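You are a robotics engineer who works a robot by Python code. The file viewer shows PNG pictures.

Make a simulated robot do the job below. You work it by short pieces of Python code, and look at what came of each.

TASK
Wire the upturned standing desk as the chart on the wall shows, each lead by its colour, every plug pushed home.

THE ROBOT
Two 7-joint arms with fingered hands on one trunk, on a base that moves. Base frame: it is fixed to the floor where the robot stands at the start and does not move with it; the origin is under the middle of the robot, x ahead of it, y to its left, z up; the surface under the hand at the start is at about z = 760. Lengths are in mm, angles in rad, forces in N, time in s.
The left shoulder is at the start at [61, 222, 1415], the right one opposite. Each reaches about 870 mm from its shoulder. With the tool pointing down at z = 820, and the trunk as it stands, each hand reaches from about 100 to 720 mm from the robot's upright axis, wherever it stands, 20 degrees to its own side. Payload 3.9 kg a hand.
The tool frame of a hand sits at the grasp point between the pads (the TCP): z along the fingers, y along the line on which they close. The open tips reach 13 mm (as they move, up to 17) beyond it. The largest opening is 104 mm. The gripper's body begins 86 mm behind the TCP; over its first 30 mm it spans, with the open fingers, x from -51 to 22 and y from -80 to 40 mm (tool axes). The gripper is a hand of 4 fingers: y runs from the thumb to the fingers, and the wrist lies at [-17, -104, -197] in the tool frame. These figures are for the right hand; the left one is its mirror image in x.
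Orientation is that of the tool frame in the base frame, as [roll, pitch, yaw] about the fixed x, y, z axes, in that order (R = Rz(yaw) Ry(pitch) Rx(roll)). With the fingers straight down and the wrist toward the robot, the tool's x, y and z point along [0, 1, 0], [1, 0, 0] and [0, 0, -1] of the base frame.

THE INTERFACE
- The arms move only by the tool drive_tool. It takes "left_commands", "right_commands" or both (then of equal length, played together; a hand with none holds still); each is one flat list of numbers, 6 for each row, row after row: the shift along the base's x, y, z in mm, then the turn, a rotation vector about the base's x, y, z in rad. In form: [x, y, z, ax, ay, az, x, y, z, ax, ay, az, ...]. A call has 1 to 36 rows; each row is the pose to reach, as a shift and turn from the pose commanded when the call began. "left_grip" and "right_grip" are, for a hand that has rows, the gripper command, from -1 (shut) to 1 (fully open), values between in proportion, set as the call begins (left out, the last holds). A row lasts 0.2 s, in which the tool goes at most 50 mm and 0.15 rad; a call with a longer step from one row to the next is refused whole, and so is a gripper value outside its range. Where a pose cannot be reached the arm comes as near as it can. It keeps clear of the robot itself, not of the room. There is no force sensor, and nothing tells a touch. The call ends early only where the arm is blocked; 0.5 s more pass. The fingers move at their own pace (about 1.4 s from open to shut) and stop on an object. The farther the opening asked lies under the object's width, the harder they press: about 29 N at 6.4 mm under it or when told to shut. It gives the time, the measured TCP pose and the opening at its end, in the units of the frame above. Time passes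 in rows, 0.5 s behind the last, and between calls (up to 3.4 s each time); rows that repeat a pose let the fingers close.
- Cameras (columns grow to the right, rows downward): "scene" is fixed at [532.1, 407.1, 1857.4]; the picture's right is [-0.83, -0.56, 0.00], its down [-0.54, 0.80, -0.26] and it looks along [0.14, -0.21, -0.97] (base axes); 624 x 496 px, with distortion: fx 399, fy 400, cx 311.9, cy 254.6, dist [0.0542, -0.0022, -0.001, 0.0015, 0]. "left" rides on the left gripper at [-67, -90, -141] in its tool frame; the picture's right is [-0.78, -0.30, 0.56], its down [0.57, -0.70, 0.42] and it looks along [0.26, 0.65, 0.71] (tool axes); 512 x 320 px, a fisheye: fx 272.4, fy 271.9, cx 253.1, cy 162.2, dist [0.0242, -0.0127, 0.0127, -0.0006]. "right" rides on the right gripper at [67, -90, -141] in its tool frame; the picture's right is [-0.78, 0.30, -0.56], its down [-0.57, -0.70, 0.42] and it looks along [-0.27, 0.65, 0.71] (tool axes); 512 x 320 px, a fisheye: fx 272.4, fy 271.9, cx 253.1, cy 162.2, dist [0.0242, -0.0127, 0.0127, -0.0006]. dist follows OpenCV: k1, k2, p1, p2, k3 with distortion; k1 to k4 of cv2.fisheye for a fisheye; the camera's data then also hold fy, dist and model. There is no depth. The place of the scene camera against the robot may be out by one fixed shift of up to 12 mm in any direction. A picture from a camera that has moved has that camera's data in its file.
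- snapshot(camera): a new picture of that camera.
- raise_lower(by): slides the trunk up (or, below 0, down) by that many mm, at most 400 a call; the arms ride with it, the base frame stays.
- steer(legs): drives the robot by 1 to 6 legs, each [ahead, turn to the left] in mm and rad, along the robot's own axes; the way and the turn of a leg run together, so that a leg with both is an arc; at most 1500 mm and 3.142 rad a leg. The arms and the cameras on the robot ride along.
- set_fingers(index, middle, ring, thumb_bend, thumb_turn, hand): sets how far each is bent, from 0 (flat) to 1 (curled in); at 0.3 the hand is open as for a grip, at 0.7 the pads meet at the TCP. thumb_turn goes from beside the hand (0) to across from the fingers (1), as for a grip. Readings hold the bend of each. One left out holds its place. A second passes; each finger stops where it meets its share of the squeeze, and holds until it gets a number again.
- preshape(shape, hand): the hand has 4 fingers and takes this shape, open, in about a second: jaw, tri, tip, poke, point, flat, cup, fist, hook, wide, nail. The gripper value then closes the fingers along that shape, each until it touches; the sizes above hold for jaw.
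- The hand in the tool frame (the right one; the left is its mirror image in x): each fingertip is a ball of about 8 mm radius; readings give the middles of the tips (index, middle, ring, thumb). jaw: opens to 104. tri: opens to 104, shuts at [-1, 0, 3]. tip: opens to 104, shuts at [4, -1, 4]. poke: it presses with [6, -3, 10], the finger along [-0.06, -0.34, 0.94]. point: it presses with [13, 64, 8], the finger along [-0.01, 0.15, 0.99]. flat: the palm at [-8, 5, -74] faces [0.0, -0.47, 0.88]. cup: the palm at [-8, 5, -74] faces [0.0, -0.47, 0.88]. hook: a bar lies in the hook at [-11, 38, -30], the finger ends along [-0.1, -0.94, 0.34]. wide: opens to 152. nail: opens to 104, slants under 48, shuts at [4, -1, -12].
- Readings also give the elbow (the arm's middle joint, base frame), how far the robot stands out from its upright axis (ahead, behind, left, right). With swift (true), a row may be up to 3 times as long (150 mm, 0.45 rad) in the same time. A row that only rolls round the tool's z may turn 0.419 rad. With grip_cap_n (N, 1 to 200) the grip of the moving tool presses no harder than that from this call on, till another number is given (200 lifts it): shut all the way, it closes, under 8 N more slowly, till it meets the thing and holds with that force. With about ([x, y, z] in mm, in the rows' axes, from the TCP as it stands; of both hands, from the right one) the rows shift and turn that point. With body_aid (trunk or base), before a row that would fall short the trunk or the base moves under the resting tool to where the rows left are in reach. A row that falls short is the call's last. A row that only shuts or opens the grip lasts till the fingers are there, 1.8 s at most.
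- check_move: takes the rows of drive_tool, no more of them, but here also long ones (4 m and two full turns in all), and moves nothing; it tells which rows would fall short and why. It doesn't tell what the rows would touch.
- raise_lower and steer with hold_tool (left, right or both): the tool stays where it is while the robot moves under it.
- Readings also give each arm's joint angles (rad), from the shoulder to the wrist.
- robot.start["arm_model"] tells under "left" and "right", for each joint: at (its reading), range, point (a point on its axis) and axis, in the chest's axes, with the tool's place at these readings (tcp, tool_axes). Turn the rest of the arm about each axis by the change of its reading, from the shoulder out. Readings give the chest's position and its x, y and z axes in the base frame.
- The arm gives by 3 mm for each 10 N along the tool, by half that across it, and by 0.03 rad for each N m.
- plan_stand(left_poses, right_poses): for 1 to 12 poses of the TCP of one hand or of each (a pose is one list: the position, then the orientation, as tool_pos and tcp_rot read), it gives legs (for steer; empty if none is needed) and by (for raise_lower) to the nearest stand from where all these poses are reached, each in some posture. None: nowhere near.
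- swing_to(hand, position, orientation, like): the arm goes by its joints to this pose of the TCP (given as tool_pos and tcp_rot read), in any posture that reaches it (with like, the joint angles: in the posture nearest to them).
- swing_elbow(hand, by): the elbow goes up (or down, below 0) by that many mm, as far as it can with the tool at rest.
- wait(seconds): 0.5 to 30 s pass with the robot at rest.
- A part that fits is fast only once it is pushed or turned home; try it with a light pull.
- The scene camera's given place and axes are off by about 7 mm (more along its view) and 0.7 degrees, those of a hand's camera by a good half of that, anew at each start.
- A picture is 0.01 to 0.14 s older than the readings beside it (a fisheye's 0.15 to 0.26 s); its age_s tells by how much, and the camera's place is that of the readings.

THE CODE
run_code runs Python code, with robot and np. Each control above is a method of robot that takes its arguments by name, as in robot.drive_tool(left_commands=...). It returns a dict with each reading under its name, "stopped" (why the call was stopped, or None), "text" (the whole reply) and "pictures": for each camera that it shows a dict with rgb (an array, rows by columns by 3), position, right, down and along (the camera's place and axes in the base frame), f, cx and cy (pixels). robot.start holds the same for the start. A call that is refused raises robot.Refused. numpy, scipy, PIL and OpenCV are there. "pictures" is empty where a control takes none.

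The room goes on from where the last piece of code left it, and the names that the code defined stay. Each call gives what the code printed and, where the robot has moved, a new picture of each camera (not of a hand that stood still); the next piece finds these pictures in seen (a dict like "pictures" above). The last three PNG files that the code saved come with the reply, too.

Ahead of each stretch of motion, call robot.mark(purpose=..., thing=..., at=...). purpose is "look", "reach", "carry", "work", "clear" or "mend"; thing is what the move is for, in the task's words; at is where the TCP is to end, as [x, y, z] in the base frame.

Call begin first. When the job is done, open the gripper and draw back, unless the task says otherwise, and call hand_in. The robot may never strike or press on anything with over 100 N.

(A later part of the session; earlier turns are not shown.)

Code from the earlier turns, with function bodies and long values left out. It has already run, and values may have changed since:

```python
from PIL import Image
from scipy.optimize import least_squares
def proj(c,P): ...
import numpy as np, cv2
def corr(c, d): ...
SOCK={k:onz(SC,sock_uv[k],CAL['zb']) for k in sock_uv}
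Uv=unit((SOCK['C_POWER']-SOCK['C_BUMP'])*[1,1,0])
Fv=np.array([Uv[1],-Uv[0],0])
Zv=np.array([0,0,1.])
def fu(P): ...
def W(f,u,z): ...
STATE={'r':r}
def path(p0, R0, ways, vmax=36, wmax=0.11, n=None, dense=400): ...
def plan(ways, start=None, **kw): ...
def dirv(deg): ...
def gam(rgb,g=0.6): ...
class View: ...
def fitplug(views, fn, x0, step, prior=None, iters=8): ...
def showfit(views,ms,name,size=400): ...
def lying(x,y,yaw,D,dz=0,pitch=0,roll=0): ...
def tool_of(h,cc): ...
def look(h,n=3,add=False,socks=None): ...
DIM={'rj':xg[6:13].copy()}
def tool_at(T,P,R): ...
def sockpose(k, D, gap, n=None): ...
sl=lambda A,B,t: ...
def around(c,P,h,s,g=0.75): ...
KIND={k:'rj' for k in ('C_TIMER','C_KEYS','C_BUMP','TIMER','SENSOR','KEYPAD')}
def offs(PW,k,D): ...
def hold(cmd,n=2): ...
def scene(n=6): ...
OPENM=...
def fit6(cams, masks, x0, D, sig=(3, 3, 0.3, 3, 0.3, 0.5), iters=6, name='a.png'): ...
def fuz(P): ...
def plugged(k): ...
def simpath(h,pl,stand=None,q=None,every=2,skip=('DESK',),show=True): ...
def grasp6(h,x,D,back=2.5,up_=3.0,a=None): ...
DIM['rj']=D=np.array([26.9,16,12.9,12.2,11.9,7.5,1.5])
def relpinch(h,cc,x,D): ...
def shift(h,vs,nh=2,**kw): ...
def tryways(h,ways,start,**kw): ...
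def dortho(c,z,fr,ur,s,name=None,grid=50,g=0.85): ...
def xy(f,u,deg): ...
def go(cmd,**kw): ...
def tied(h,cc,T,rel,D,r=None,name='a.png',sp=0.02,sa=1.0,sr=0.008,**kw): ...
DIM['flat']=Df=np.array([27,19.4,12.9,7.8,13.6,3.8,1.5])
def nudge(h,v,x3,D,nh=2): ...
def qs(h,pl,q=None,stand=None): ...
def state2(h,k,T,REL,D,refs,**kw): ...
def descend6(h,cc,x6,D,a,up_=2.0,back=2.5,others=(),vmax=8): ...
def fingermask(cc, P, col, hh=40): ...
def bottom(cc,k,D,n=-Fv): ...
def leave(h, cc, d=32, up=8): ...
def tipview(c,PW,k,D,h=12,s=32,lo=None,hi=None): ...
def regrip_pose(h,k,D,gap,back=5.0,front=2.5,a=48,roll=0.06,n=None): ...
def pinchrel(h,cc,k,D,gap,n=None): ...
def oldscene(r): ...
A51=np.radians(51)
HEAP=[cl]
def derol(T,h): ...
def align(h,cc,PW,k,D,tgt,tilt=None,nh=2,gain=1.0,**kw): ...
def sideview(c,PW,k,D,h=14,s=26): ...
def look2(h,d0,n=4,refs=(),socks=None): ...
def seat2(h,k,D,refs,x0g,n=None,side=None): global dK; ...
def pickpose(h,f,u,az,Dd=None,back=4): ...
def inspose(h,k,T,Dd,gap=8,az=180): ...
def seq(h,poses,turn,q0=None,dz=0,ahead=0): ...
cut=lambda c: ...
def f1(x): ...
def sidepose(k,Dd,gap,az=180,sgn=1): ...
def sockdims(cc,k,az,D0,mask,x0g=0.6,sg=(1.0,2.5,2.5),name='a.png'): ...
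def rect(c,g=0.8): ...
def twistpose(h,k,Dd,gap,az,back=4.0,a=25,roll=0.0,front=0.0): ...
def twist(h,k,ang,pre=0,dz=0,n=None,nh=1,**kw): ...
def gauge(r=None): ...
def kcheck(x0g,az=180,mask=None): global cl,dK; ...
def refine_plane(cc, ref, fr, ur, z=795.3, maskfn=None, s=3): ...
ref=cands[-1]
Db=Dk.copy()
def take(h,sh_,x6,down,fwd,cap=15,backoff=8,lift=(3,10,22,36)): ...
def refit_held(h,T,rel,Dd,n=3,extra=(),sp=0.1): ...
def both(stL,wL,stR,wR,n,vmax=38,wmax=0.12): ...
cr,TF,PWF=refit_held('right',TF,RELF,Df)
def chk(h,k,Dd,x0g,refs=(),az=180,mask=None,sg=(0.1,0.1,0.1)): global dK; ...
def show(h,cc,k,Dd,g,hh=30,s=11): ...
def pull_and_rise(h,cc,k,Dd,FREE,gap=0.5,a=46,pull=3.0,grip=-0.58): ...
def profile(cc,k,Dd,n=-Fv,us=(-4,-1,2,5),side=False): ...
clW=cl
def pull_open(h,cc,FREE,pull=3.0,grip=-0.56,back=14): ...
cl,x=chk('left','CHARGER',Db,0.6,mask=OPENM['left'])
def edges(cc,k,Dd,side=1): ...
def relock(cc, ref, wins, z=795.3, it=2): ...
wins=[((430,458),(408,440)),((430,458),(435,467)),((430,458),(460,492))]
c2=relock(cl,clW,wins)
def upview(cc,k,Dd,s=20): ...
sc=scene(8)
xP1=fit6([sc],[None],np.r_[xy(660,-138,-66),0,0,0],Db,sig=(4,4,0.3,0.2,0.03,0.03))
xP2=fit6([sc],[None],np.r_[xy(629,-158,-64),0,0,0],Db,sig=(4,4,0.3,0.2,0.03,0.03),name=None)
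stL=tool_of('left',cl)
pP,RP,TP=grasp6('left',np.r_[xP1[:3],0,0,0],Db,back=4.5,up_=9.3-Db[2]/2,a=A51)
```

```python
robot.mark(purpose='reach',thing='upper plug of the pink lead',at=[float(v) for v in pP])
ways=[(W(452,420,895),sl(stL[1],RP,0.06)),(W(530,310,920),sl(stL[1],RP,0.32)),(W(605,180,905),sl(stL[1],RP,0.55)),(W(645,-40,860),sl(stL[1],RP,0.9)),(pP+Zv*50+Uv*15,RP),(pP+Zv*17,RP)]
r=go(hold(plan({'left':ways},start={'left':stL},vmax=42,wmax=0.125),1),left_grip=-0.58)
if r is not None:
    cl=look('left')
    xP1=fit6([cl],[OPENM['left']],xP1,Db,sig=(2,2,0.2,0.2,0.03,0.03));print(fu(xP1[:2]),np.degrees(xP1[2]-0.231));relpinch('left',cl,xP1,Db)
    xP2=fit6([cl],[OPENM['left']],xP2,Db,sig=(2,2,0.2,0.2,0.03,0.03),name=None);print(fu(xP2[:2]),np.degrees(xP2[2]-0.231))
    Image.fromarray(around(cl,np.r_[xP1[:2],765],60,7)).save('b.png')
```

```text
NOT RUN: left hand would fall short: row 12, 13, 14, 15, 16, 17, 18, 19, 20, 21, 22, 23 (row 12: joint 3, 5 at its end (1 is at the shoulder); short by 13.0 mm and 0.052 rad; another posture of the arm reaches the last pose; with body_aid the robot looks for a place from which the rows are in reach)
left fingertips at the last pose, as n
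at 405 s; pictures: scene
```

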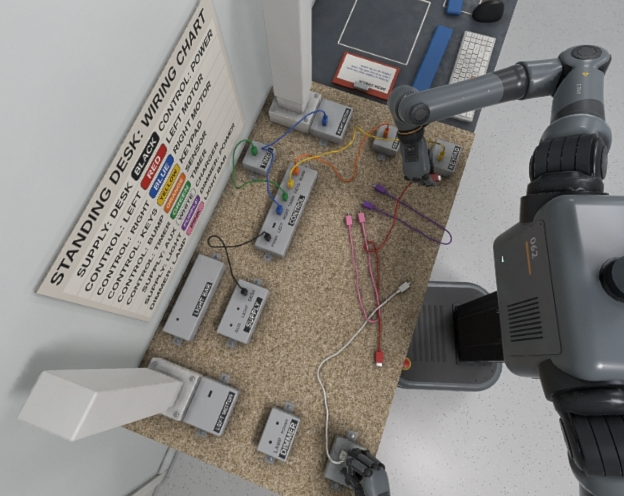

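```python
for ways in ([(W(455,420,895),sl(stL[1],RP,0.06)),(W(560,330,915),sl(stL[1],RP,0.3)),(W(630,180,895),sl(stL[1],RP,0.55)),(W(655,-40,855),sl(stL[1],RP,0.9)),(pP+Zv*50+Uv*15,RP),(pP+Zv*17,RP)],
             [(W(462,412,902),sl(stL[1],RP,0.1)),(W(590,200,900),sl(stL[1],RP,0.5)),(W(645,-40,860),sl(stL[1],RP,0.9)),(pP+Zv*50+Uv*15,RP),(pP+Zv*17,RP)]):
    r=go(hold(plan({'left':ways},start={'left':stL},vmax=42,wmax=0.125),1),left_grip=-0.58)
    if r is not None: break
if r is not None:
    cl=look('left')
    xP1=fit6([cl],[OPENM['left']],xP1,Db,sig=(2,2,0.2,0.2,0.03,0.03));print(fu(xP1[:2]),np.degrees(xP1[2]-0.231));relpinch('left',cl,xP1,Db)
    xP2=fit6([cl],[OPENM['left']],xP2,Db,sig=(2,2,0.2,0.2,0.03,0.03),name=None);print(fu(xP2[:2]),np.degrees(xP2[2]-0.231))
    Image.fromarray(around(cl,np.r_[xP1[:2],765],60,7)).save('b.png')
```

```text
t 410.4 stopped None chest [190.1, 21.6, 1174.8] base [189.2, 24.1, 0.569]
left [665.5, 19.6, 789.0] [ 652.2 -133.6] [-2.986, 0.666, 2.568] open 22.6 q [0.405, -0.038, -1.347, 1.527, -0.346, -1.246, 2.183] elbow [253.0, 272.1, 913.5] tips [-7.5, 17.8, 4.4] [-0.3, -20.0, 2.9]
left matches 335 med 0.1 d [ 0.0011 -0.0002 -0.0019  1.0086 -0.926   1.1437]
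fit [673.09  19.4   -0.82  -0.1    0.06   0.01] sd [0.13 0.09 0.01 0.19 0.02 0.03] rms [9.82]
[ 659.6 -135.5] -60.43282033087945
pinch rel plug [-0.46 -4.02 23.29] height 29.43 ball line [ 0.039  0.999 -0.004]
fit [647.69  -8.4   -0.81   0.01   0.06  -0.02] sd [0.07 0.04 0.   0.18 0.01 0.01] rms [6.55]
[ 628.5 -156.8] -59.741106208431006
at 410 s; pictures: scene, left, a.png, b.png
```

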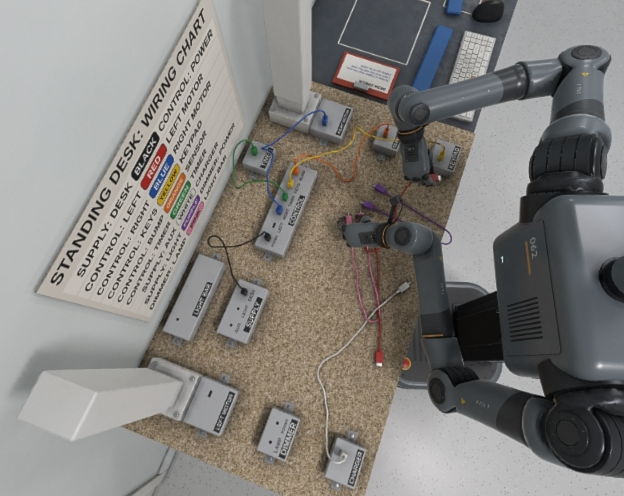

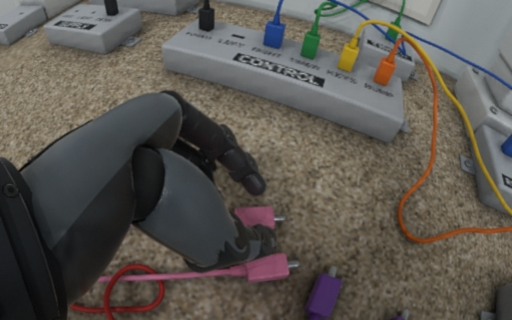

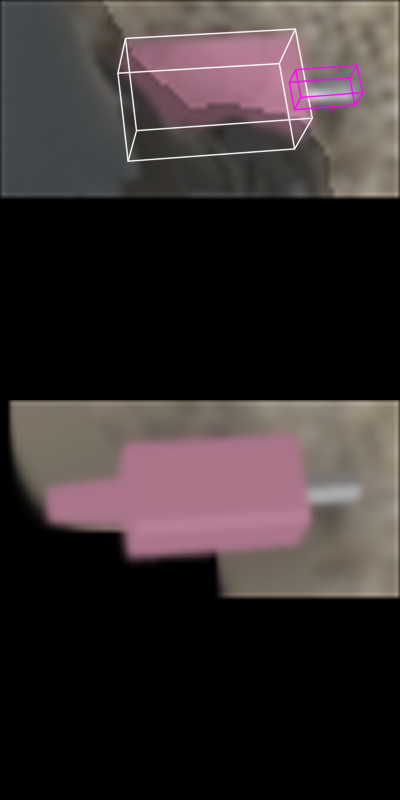

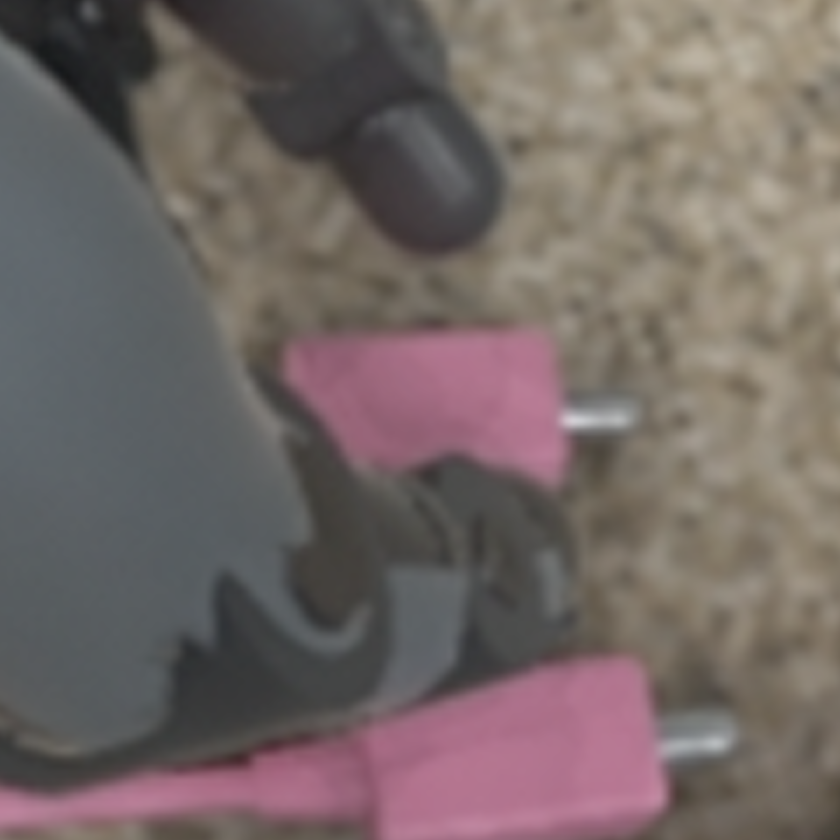

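```python
clCtl=cl
xk=xP1.copy();xk[3:]=[0,0.0,0];xk[:2]+=1.0*dirv(np.degrees(xk[2])+90)[:2]
cl,xP1,TP,sh_,rel_=descend6('left',cl,xk,Db,np.radians(52),up_=2.9,back=4.5,others=())
print(sh_,rel_)
```

```text
t 411.8 stopped None chest [189.8, 21.6, 1175.5] base [189.2, 24.1, 0.569]
left [666.3, 28.9, 770.9] [ 655.2 -124.7] [-2.985, 0.644, 2.608] open 22.7 q [0.45, -0.026, -1.386, 1.484, -0.318, -1.26, 2.267] elbow [257.9, 277.0, 915.9] tips [-7.5, 17.8, 4.4] [-0.3, -20.0, 2.9]
left matches 328 med 0.1 d [ 0.0011  0.0009 -0.0008  0.5465 -0.4102  0.8549]
fit [673.25  19.53  -0.83   0.14   0.09   0.02] sd [0.14 0.06 0.01 0.23 0.01 0.02] rms [8.1]
pinch rel plug [-5.67  2.18  4.53] height 11.51 ball line [-0.004  1.    -0.022]
[-1.54547532 -1.42872712  0.00278275] [-5.67313815  2.18279606  4.53029118]
at 412 s; pictures: scene, left, a.png, b.png
```

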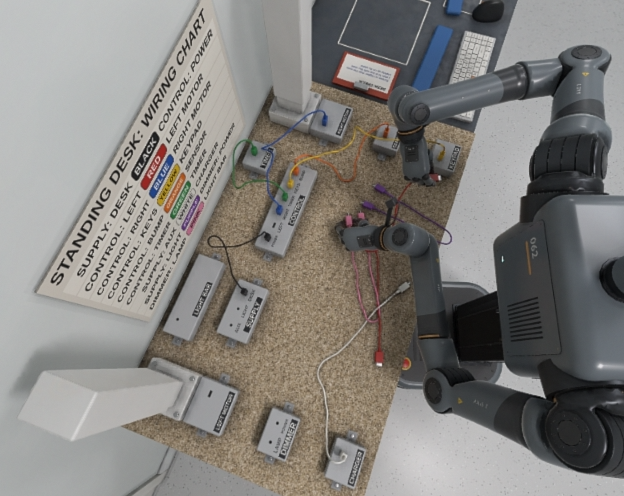

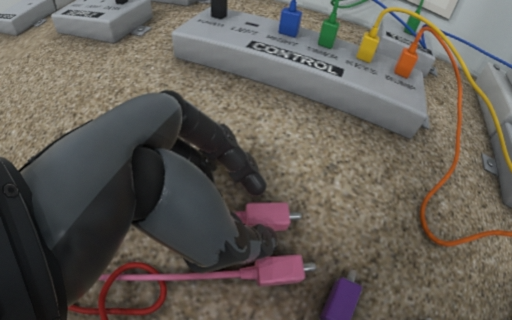

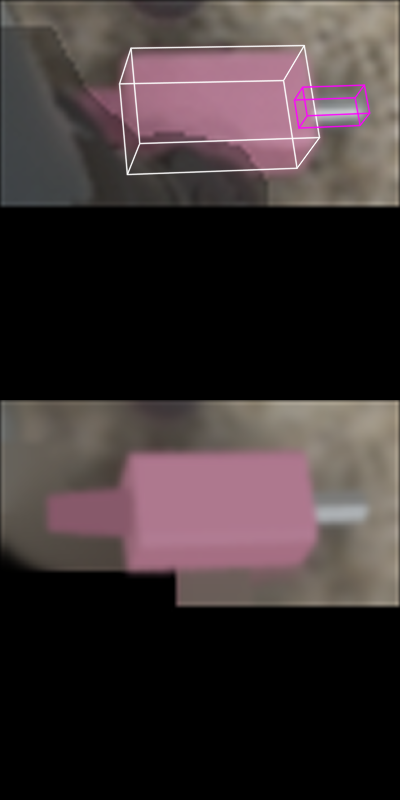

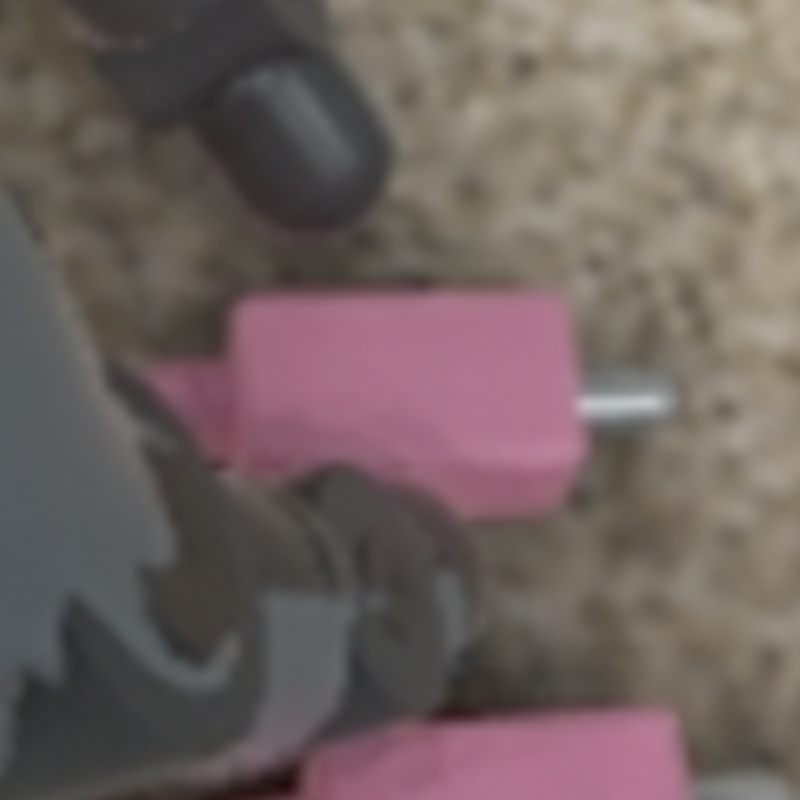

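```python
cl=look('left',8);sc=scene(8)
def f1(x):
    Dd=Db.copy();Dd[[0,1,2,3,4,6]]+=x[6:12];return [lying(*x[:3],Dd),lying(*x[3:6],Dd)]
x0=np.r_[xP1[:3],xP2[:3],np.zeros(6)];ps=f1(x0)
vs=[View(cl,*ps[0],mask=OPENM['left'],ss=3,pad=7,psf=0.8),View(cl,*ps[1],mask=OPENM['left'],ss=3,pad=7,psf=0.8),View(clCtl,*ps[1],mask=OPENM['left'],ss=3,pad=7,psf=0.8),View(HEAP[1],*ps[0],ss=4,pad=5,psf=0.8)]
fn=lambda x:(lambda q:[q[0],q[1],q[1],q[0]])(f1(x))
x,sd=fitplug(vs,fn,x0,[.4,.4,.03]*2+[.3,.3,.3,.3,.2,.3],prior=lambda x:(x-x0)/np.array([3,3,.3]*2+[1.5,1.5,1.5,1.5,1,1.5]),iters=8)
print(np.round(x[6:],2),np.round(sd[6:],2),[round(float(v.rms),1) for v in vs]);showfit(vs[:2],fn(x)[:2],'a.png',450)
Dn=f1(x)[0][2];print(np.round(Dn,2))
for Dd in (Db,Dn):
    fit6([cl],[OPENM['left']],np.r_[x[:3],0,0,0],Dd,sig=(2,2,0.2,0.2,0.1,0.03),name=None);fit6([cl],[OPENM['left']],np.r_[x[3:6],0,0,0],Dd,sig=(2,2,0.2,0.2,0.1,0.03),name=None)
```

```text
left matches 330 med 0.1 d [ 0.0011  0.0009 -0.0008  0.5492 -0.4056  0.8575]
[-0.35  0.51  0.79 -1.02 -0.74  0.13] [0.06 0.06 0.11 0.1  0.07 0.09] [7.8, 7.9, 5.4, 11.4]
[26.35 15.71 13.39  9.08  4.06  0.    1.63]
fit [673.18  19.44  -0.82   0.04   0.1    0.03] sd [0.11 0.05 0.01 0.17 0.01 0.02] rms [7.78]
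fit [647.76  -8.14  -0.8   -0.02   0.09  -0.02] sd [0.07 0.04 0.   0.17 0.01 0.01] rms [8.52]
fit [672.96  19.17  -0.85   0.09   0.04   0.03] sd [0.11 0.06 0.01 0.17 0.01 0.02] rms [7.63]
fit [647.74  -8.31  -0.82  -0.07   0.02  -0.01] sd [0.07 0.04 0.   0.17 0.01 0.01] rms [7.8]
at 412 s; pictures: a.png
```

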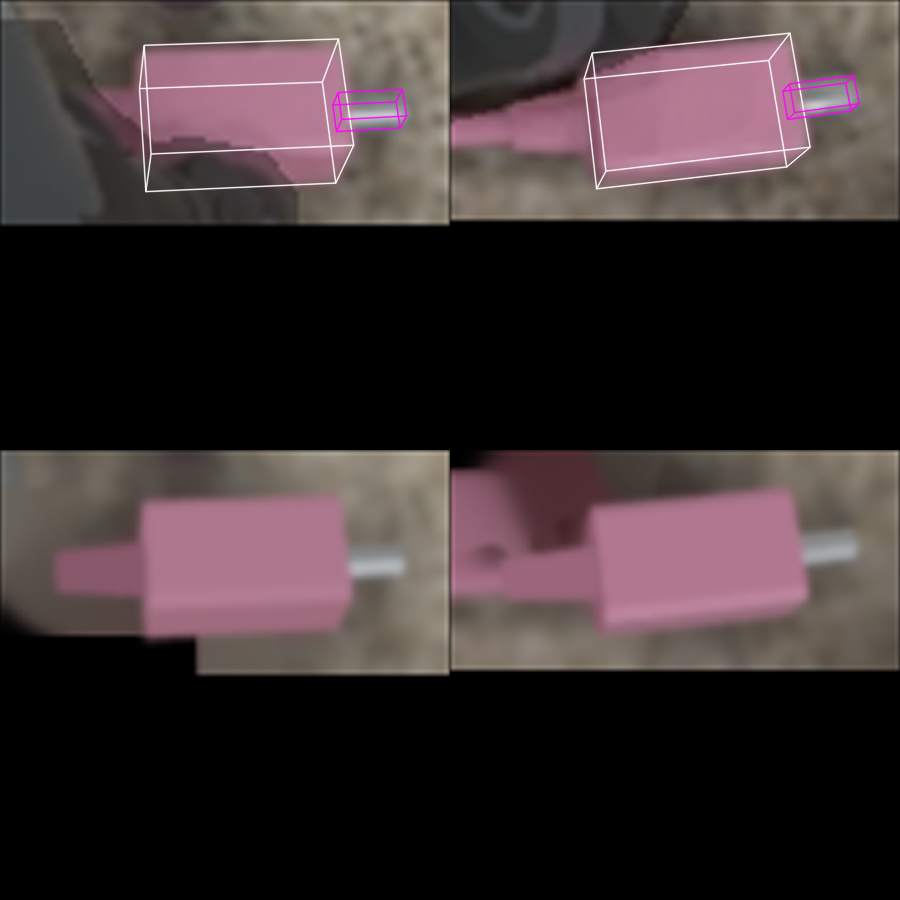

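```python
Db=np.array([26.4,15.6,13.1,9.0,4.3,0,1.6]);DIM['round']=Db
xP1=np.r_[x[:3],0,0,0];xP2=np.r_[x[3:6],0,0,0];TP,sh_,rel_=relpinch('left',cl,xP1,Db)
robot.mark(purpose='carry',thing='pink plug off the heap, on its way to DIMMER: LAMP',at=[float(v) for v in W(600,330,880)])
r=take('left',sh_*0.85,xP1,2.0,0.8,cap=15)
RELP=np.array([4.3,0.3,-3.0])
cl,TP,PW=refit_held('left',TP,RELP,Db)
```

```text
pinch rel plug [-5.39  2.55  4.95] height 11.5 ball line [-0.032  0.999 -0.001]
t 412.5 stopped None chest [189.3, 21.8, 1176.0] base [189.2, 24.1, 0.569]
left [666.3, 27.1, 770.2] [ 654.7 -126.5] [-2.988, 0.648, 2.606] open 25.0 q [0.449, -0.028, -1.388, 1.48, -0.321, -1.257, 2.271] elbow [263.1, 278.4, 918.2] tips [-7.5, 17.8, 4.4] [-0.8, -19.4, 2.1]
t 414.7 stopped None chest [187.4, 20.4, 1175.7] base [189.2, 24.1, 0.569]
left [659.0, 31.3, 801.7] [ 648.6 -120.7] [-2.986, 0.643, 2.608] open 15.6 q [0.454, -0.005, -1.367, 1.6, -0.297, -1.347, 2.217] elbow [257.6, 284.1, 917.4] tips [-7.8, 12.0, 3.5] [0.0, -14.1, 2.7]
left matches 364 med 0.1 d [ 0.0004  0.0018 -0.0008  0.2703 -0.2656  0.9996]
in hand change [-0.52  -0.402 -0.049  0.005  0.017 -0.044] sd [0.07  0.1   0.173 0.016 0.014 0.008] rms [9.0]
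rel [ 3.83  0.05 -2.99]
in hand change [-0.458 -0.24  -0.003  0.007 -0.003 -0.002] sd [0.07  0.102 0.17  0.016 0.014 0.007] rms [9.0]
rel [ 3.83  0.05 -3.02]
in hand change [-0.445 -0.216 -0.034  0.007 -0.007 -0.003] sd [0.071 0.103 0.172 0.016 0.013 0.007] rms [9.0]
rel [ 3.83  0.08 -3.06]
[[ 0.42  -0.907 -0.009]
 [ 0.907  0.42   0.036]
 [-0.029 -0.023  0.999]] tool-plug angle 51.9
at 415 s; pictures: scene, left, a.png, b.png
```

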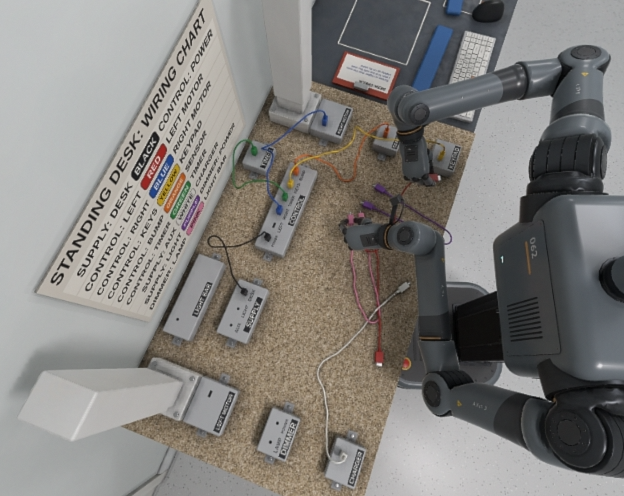

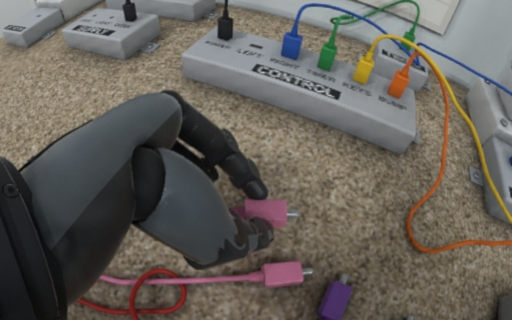

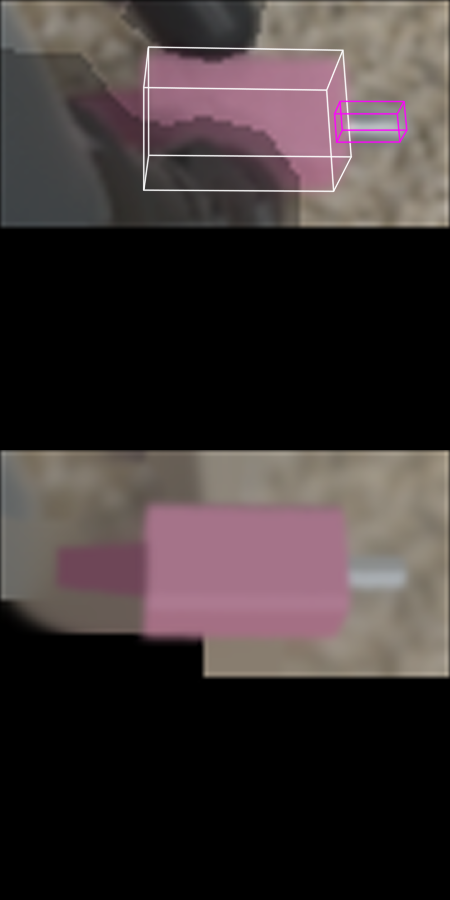

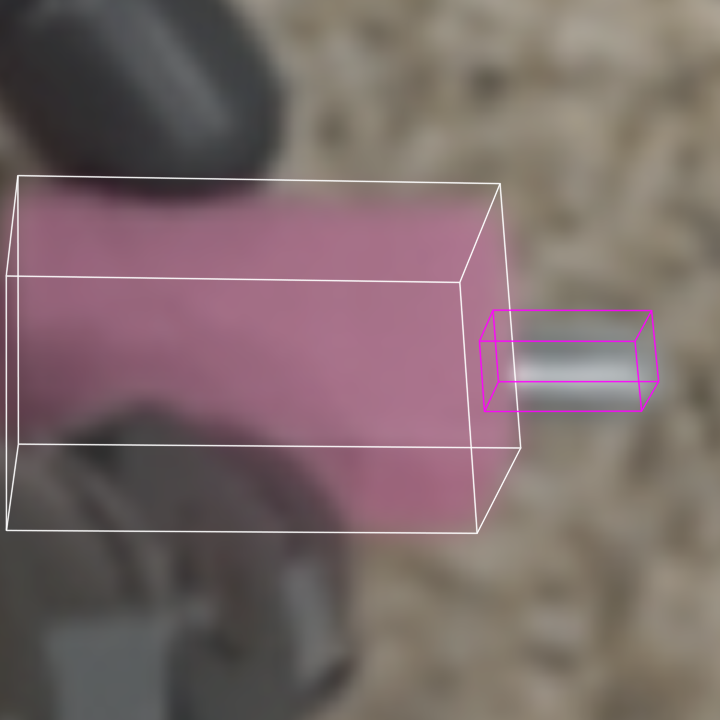

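```python
cc_=look('left',10)
wins=[((817,838),(-20,26)),((817,840),(-60,-17)),((797,836),(-110,-60)),((797,836),(-150,-100)),((817,840),(-225,-185))]
c2=relock(cc_,ref,wins)
ims=[]
for k in ('C_POWER','C_RIGHT','C_TIMER','C_KEYS','C_BUMP'):
    Dd={'round':Db,'flat':Df,'rj':D}[KIND[k]];print(k,end=' ');x=sockdims(c2,k,180,Dd,None,x0g=0.8,sg=(.1,.1,.1),name=None);ims.append(upview(c2,k,Dd,s=10))
Image.fromarray(np.hstack(ims)).save('b.png')
```

```text
left matches 366 med 0.1 d [ 0.0003  0.0017 -0.0008  0.267  -0.265   1.0077]
  win 0.08 -0.45 0.89
  win -0.08 -0.28 0.86
  win -0.08 -0.18 0.96
  win -0.05 -0.22 0.95
  win -0.22 -0.22 0.95
C_POWER gap 0.67 rest [-0.067  0.219  0.007 -0.023  0.2  ] dims [26.3 15.5 13. ] sd [0.19 0.17 0.12 0.01 0.01 0.04 0.09 0.09 0.09] rms 5.5
C_RIGHT gap 0.47 rest [ 0.072  0.115  0.034 -0.013 -0.028] dims [26.8 19.3 12.8] sd [0.17 0.18 0.09 0.01 0.01 0.02 0.09 0.08 0.09] rms 7.3
C_TIMER gap 0.52 rest [ 0.025  0.257  0.026 -0.001 -0.01 ] dims [26.8 15.9 12.9] sd [0.16 0.19 0.09 0.01 0.   0.01 0.09 0.09 0.1 ] rms 6.5
C_KEYS gap 0.73 rest [0.067 0.136 0.028 0.002 0.081] dims [26.8 15.9 12.9] sd [0.22 0.19 0.14 0.02 0.01 0.03 0.09 0.08 0.1 ] rms 9.6
C_BUMP gap 0.62 rest [0.126 0.228 0.063 0.015 0.042] dims [26.8 15.9 12.8] sd [0.2  0.18 0.09 0.01 0.   0.02 0.09 0.08 0.09] rms 8.1
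at 415 s; pictures: b.png
```

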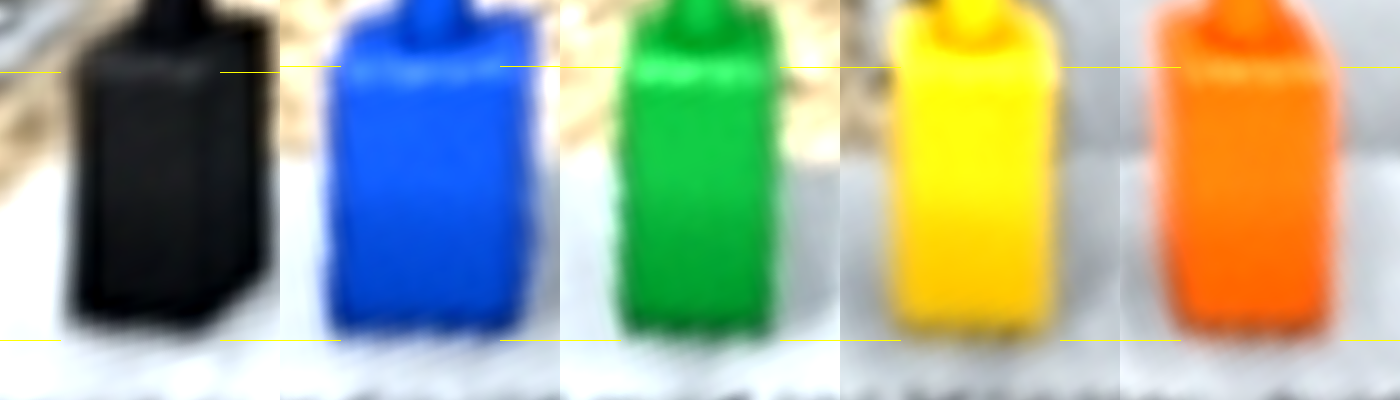

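```python
cr,TF,PWF=refit_held('right',TF,np.array([2.3,-0.5,-3.2]),Df)
stL=tool_of('left',cl);stR=tool_of('right',cr)
pD,RD=tool_at(TP,*sockpose('D_LAMP',Db,9))
wL=[(W(680,-40,870),sl(stL[1],RD,0.15)),(W(690,100,885),sl(stL[1],RD,0.45)),(W(655,215,875),sl(stL[1],RD,0.7)),(W(595,280,860),sl(stL[1],RD,0.85))]
pg,Rg=tool_at(TF,*sockpose('C_LEFT',Df,9))
wR=[(W(570,-215,940),sl(stR[1],Rg,0.2)),(W(700,-100,945),sl(stR[1],Rg,0.6)),(pg+W(-20,-5,55),sl(stR[1],Rg,0.95)),(pg+W(-2,0,18),Rg),(pg,Rg)]
cmd=plan({'left':wL,'right':wR},start={'left':stL,'right':stR},vmax=38,wmax=0.12);n=len(cmd['left_commands'])//6
cmd={'left_commands':cmd['left_commands']+cmd['left_commands'][-6:]*7,'right_commands':[0.]*30+cmd['right_commands']+cmd['right_commands'][-6:]*2}
print(n,robot.check_move(**cmd)['text'][:300]);both(stL,wL,stR,wR,n)
```

```text
right matches 125 med 0.08 d [-0.0012  0.001  -0.0002  0.055   0.7754  0.7281]
in hand change [-0.115 -0.034 -0.167 -0.002 -0.039 -0.067] sd [0.06  0.107 0.168 0.015 0.01  0.005] rms [7.2]
rel [ 2.08 -0.38 -3.45]
in hand change [-0.3    0.098 -0.016 -0.007  0.006 -0.002] sd [0.058 0.107 0.168 0.016 0.009 0.005] rms [7.2]
rel [ 2.02 -0.38 -3.21]
in hand change [-0.216  0.093 -0.071 -0.    -0.006  0.002] sd [0.057 0.105 0.167 0.016 0.01  0.005] rms [7.2]
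rel [ 2.06 -0.41 -3.28]
[[-0.898 -0.437 -0.046]
 [ 0.438 -0.899  0.004]
 [-0.044 -0.017  0.999]] tool-plug angle 56.8
19 every row is in reach
left fingertips at the last pose, as now bent (base frame): [[520.0, 396.0, 861.0], [478.0, 411.0, 909.0], [480.0, 426.0, 922.0], [507.0, 420.0, 854.0]]
right fingertips at the last pose, as now bent (base frame): [[827.0, 171.0, 830.0], [791.0, 140.0, 876.0], [797.0, 134.0, 89
0 [ 654. -110.  813.] [ 0.44  0.01 -1.33  1.63 -0.31 -1.34  2.13] [ 499. -290.  862.] [-0.74  1.18  0.43  2.28  1.92 -1.64 -0.95] (84, 'cam', 'palmR') {} {}
3 [681. -38. 870.] [ 0.53  0.22 -1.23  1.86 -0.24 -1.32  1.8 ] [ 546. -239.  928.] [-0.64  1.22  0.58  2.39  2.   -1.57 -0.79] (87, 'cam', 'palmR') {} {}
6 [690.  33. 881.] [ 0.57  0.49 -1.21  1.99 -0.22 -1.12  1.56] [ 609. -176.  943.] [-0.49  1.28  0.48  2.45  1.83 -1.3  -0.71] (103, 'cam', 'idx3') {} {}
9 [690. 100. 885.] [ 0.58  0.76 -1.21  2.07 -0.25 -0.84  1.38] [ 675. -117.  945.] [-0.32  1.37  0.2   2.48  1.47 -0.95 -0.58] (154, 'cam', 'idx3') {} {}
12 [676. 168. 881.] [ 0.52  1.02 -1.17  2.07 -0.4  -0.48  1.28] [747. -74. 936.] [-0.08  1.29 -0.22  2.4   0.88 -0.71 -0.38] (171, 'idx3', 'idx3') {} {}
15 [642. 234. 872.] [ 0.23  1.15 -0.86  2.01 -0.72 -0.05  1.22] [818. -45. 895.] [-0.    0.9  -0.42  2.12  0.3  -0.52 -0.4 ] (228, 'idx3', 'palmI') {} {}
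18 [595. 280. 860.] [-0.13  1.08 -0.49  1.98 -0.81  0.3   0.94] [844. -38. 834.] [-0.02  0.67 -0.44  1.87  0.08 -0.3  -0.48] (295, 'idx2', 'palmI') {} {'CONTROL': ('th1', 24), 'P_C_RIGHT': ('th1', 8), 'Q_C_RIGHT': ('th2', 9), 'P_C_POWER': ('idx1', 8), 'Q_C_POWER': ('idx2', 5)}
18 [595. 280. 860.] [-0.13  1.08 -0.49  1.98 -0.81  0.3   0.94] [844. -38. 834.] [-0.02  0.67 -0.44  1.87  0.08 -0.3  -0.48] (295, 'idx2', 'palmI') {} {'CONTROL': ('th1', 24), 'P_C_RIGHT': ('th1', 8), 'Q_C_RIGHT': ('th2', 9), 'P_C_POWER': ('idx1', 8), 'Q_C_POWER': ('idx2', 5)}
at 415 s; pictures: scene, a.png, b.png
```

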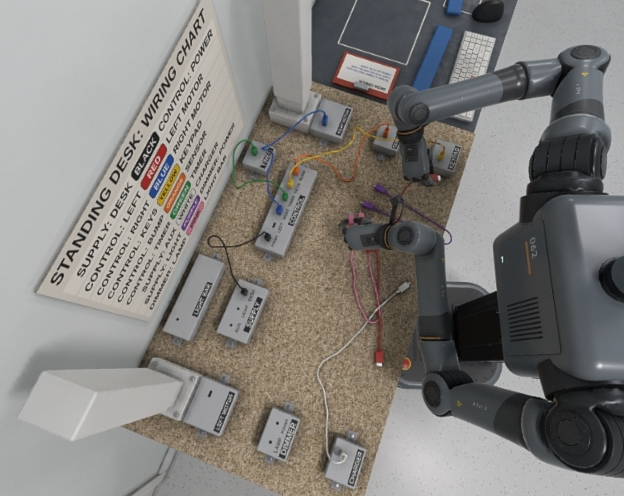

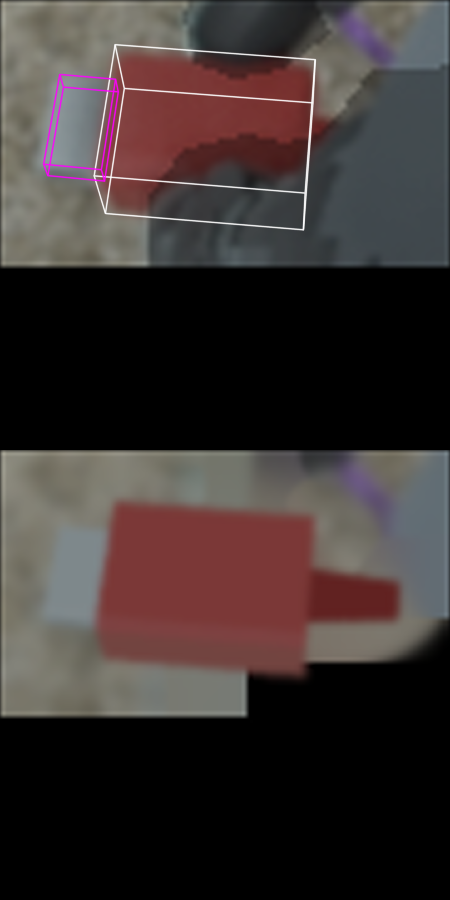

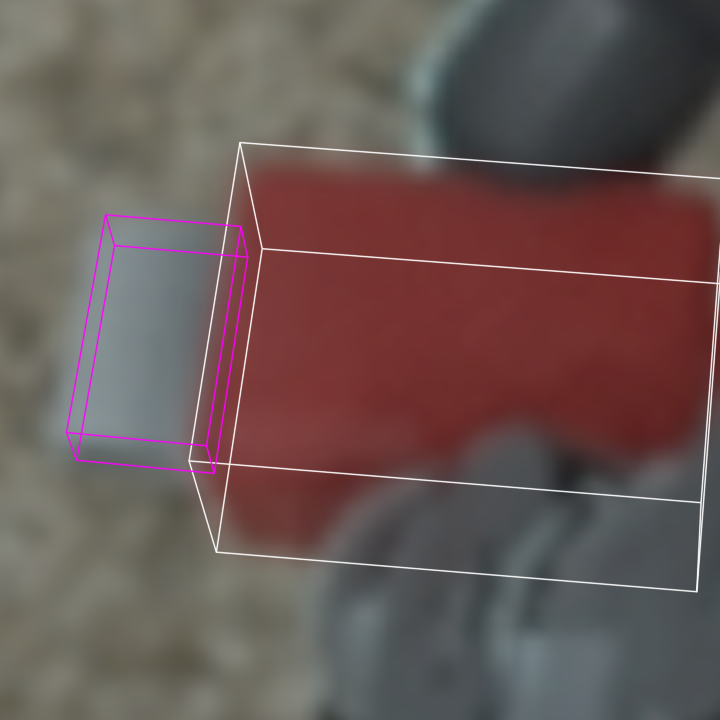

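```python
robot.mark(purpose='carry',thing='red plug to CONTROL: LEFT; pink plug held aside',at=[float(v) for v in pg])
r=go(cmd);STATE['cmd']=(pg,Rg)
RELF=np.array([2.1,-0.4,-3.2])
cr,TF,PW=state2('right','C_LEFT',TF,RELF,Df,['C_RIGHT','C_TIMER'],sp=0.1,sr=0.02)
Image.fromarray(sideview(cr,PW,'C_LEFT',Df,h=22,s=15)).save('b.png');pinchrel('right',cr,'C_LEFT',Df,0)
sc=scene(6);dortho(sc,762,(380,900),(-350,480),1.6,'a.png')
```

```text
t 420.0 stopped None chest [187.3, 20.6, 1175.2] base [189.2, 24.1, 0.569]
left [515.8, 408.3, 860.5] [595.7 279.1] [2.596, -0.584, 1.025] open 11.6 q [-0.159, 1.04, -0.442, 1.974, -0.922, 0.339, 1.026] elbow [-11.9, 447.1, 1011.9] tips [-8.2, 12.1, 4.0] [0.9, -13.4, 2.9]
right [831.2, 156.1, 835.8] [844.8 -38.8] [2.753, 0.937, 2.956] open 11.7 q [-0.035, 0.632, -0.405, 1.895, 0.18, -0.339, -0.609] elbow [464.5, -259.5, 934.9] tips [8.5, 13.1, 4.0] [1.4, -16.6, 3.2]
right matches 50 med 0.13 d [-0.0031  0.0007  0.0007 -0.0735  0.6247  0.8187]
C_RIGHT [0.26 0.95] 10.5
Traceback (most recent call last):
  File "code329", line 4, in <module>
    cr,TF,PW=state2('right','C_LEFT',TF,RELF,Df,['C_RIGHT','C_TIMER'],sp=0.1,sr=0.02)
             ~~~~~~^^^^^^^^^^^^^^^^^^^^^^^^^^^^^^^^^^^^^^^^^^^^^^^^^^^^^^^^^^^^^^^^^^
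  File "code162", line 12, in state2
    if refs: cc=loc_plugs(cc,refs,OPENM[h],sp=np.r_[[0.002]*3,[0.4]*3])
                ~~~~~~~~~^^^^^^^^^^^^^^^^^^^^^^^^^^^^^^^^^^^^^^^^^^^^^^
  File "code99", line 10, in loc_plugs
    x_,sd=fitplug([v],lambda x:[f1(x)],np.zeros(2),[.3,.3],iters=6);obs.append((P_,proj(base,f1(x_)[0])));print(kk,np.round(x_,2),round(float(v.rms),1))
          ~~~~~~~^^^^^^^^^^^^^^^^^^^^^^^^^^^^^^^^^^^^^^^^^^^^^^^^^^
ZeroDivisionError: Weights sum to zero, can't be normalized
at 420 s; pictures: scene, right, left
```

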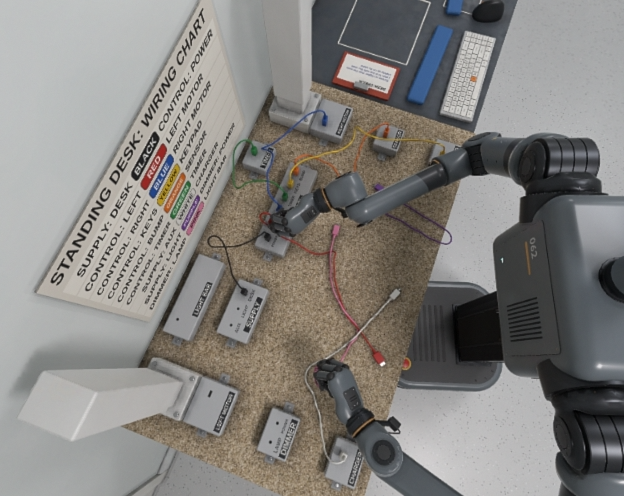

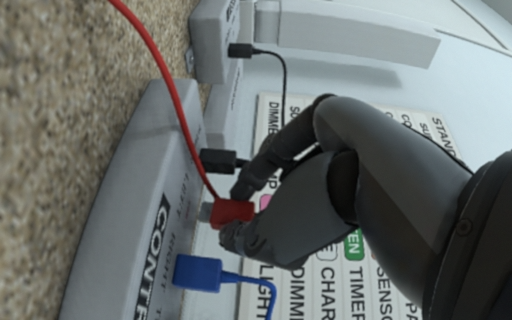

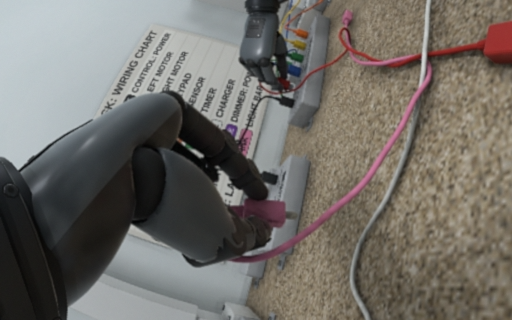

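```python
WINS={'C_LEFT':[((817,838),(-20,26)),((817,840),(-60,-17)),((797,836),(-110,-56))]}
def state3(h,k,T,REL,Dd,refimg,n=2,**kw):
    cc=look(h,5);cc=relock(cc,refimg,WINS[k]);p2,R2=tool_of(h,cc);print('lag',np.round(fuz(p2-STATE['cmd'][0]),2),'gauge',gauge())
    for i in range(n): T,PW=tied(h,cc,T,REL,Dd,name=None,sa=2,sp=0.1,sr=0.02,**kw)
    print('TIP',*offs(PW,k,Dd));pinchrel(h,cc,k,Dd,0)
    Image.fromarray((tipview if KIND[k]=='round' else sideview)(cc,PW,k,Dd,h=24,s=14)).save('b.png');return cc,T,PW
cr,TF,PW=state3('right','C_LEFT',TF,RELF,Df,ref)
sc=scene(6);dortho(sc,762,(380,900),(-350,480),1.6,'a.png')
```

```text
right matches 52 med 0.16 d [-0.0025  0.      0.0012 -0.3751  0.4436  1.0412]
  win -0.22 0.58 0.42
  win -0.18 -0.45 0.87
  win -0.15 -0.48 0.89
lag [ 2.14 -0.48  0.17] gauge [1. 0.]
in hand change [ 0.332  0.088 -0.121 -0.019 -0.008 -0.048] sd [0.045 0.083 0.157 0.014 0.007 0.004] rms [6.7]
rel [ 2.42 -0.13 -3.34]
in hand change [ 0.305  0.143 -0.257 -0.015  0.005 -0.002] sd [0.046 0.082 0.156 0.013 0.007 0.004] rms [6.7]
rel [ 2.42 -0.2  -3.45]
TIP [2.28 0.71 9.03] [-0.005  0.045 -0.023]
index [-1.2 14.6 33. ] thumb [ -0.9 -15.9  32.5]
at 420 s; pictures: b.png, a.png
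```

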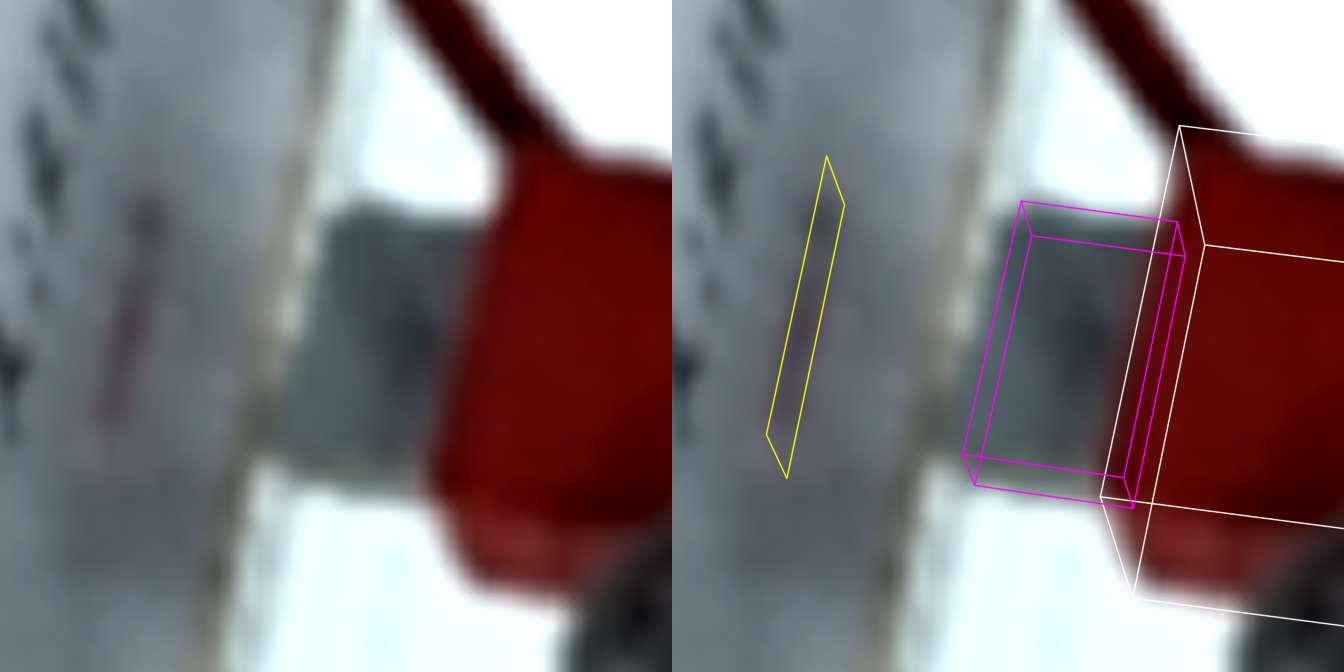

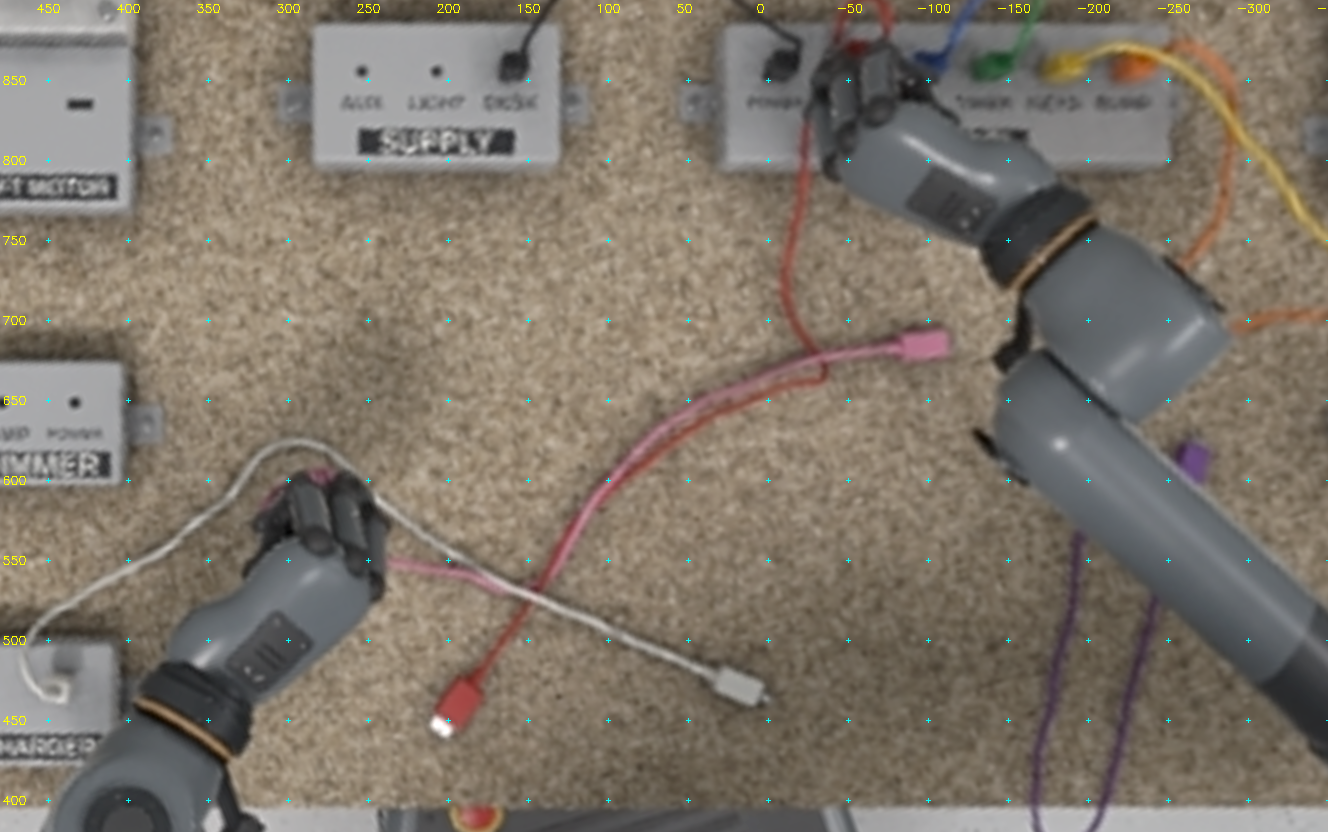

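```python
cl=look('left',8)
Image.fromarray(np.hstack([around(cl,SOCK['C_LEFT']+Zv*25,30,11),around(cr,SOCK['C_LEFT']+Zv*15,60,5.5)])).save('a.png')
Image.fromarray(cv2.resize(gam(cl['rgb'],0.8)[0:170,300:512],None,fx=6,fy=6,interpolation=cv2.INTER_CUBIC)).save('b.png')
```

```text
left matches 160 med 0.1 d [-0.0012  0.0021 -0.0017  0.8598  1.4851 -0.689 ]
at 420 s; pictures: a.png, b.png
```

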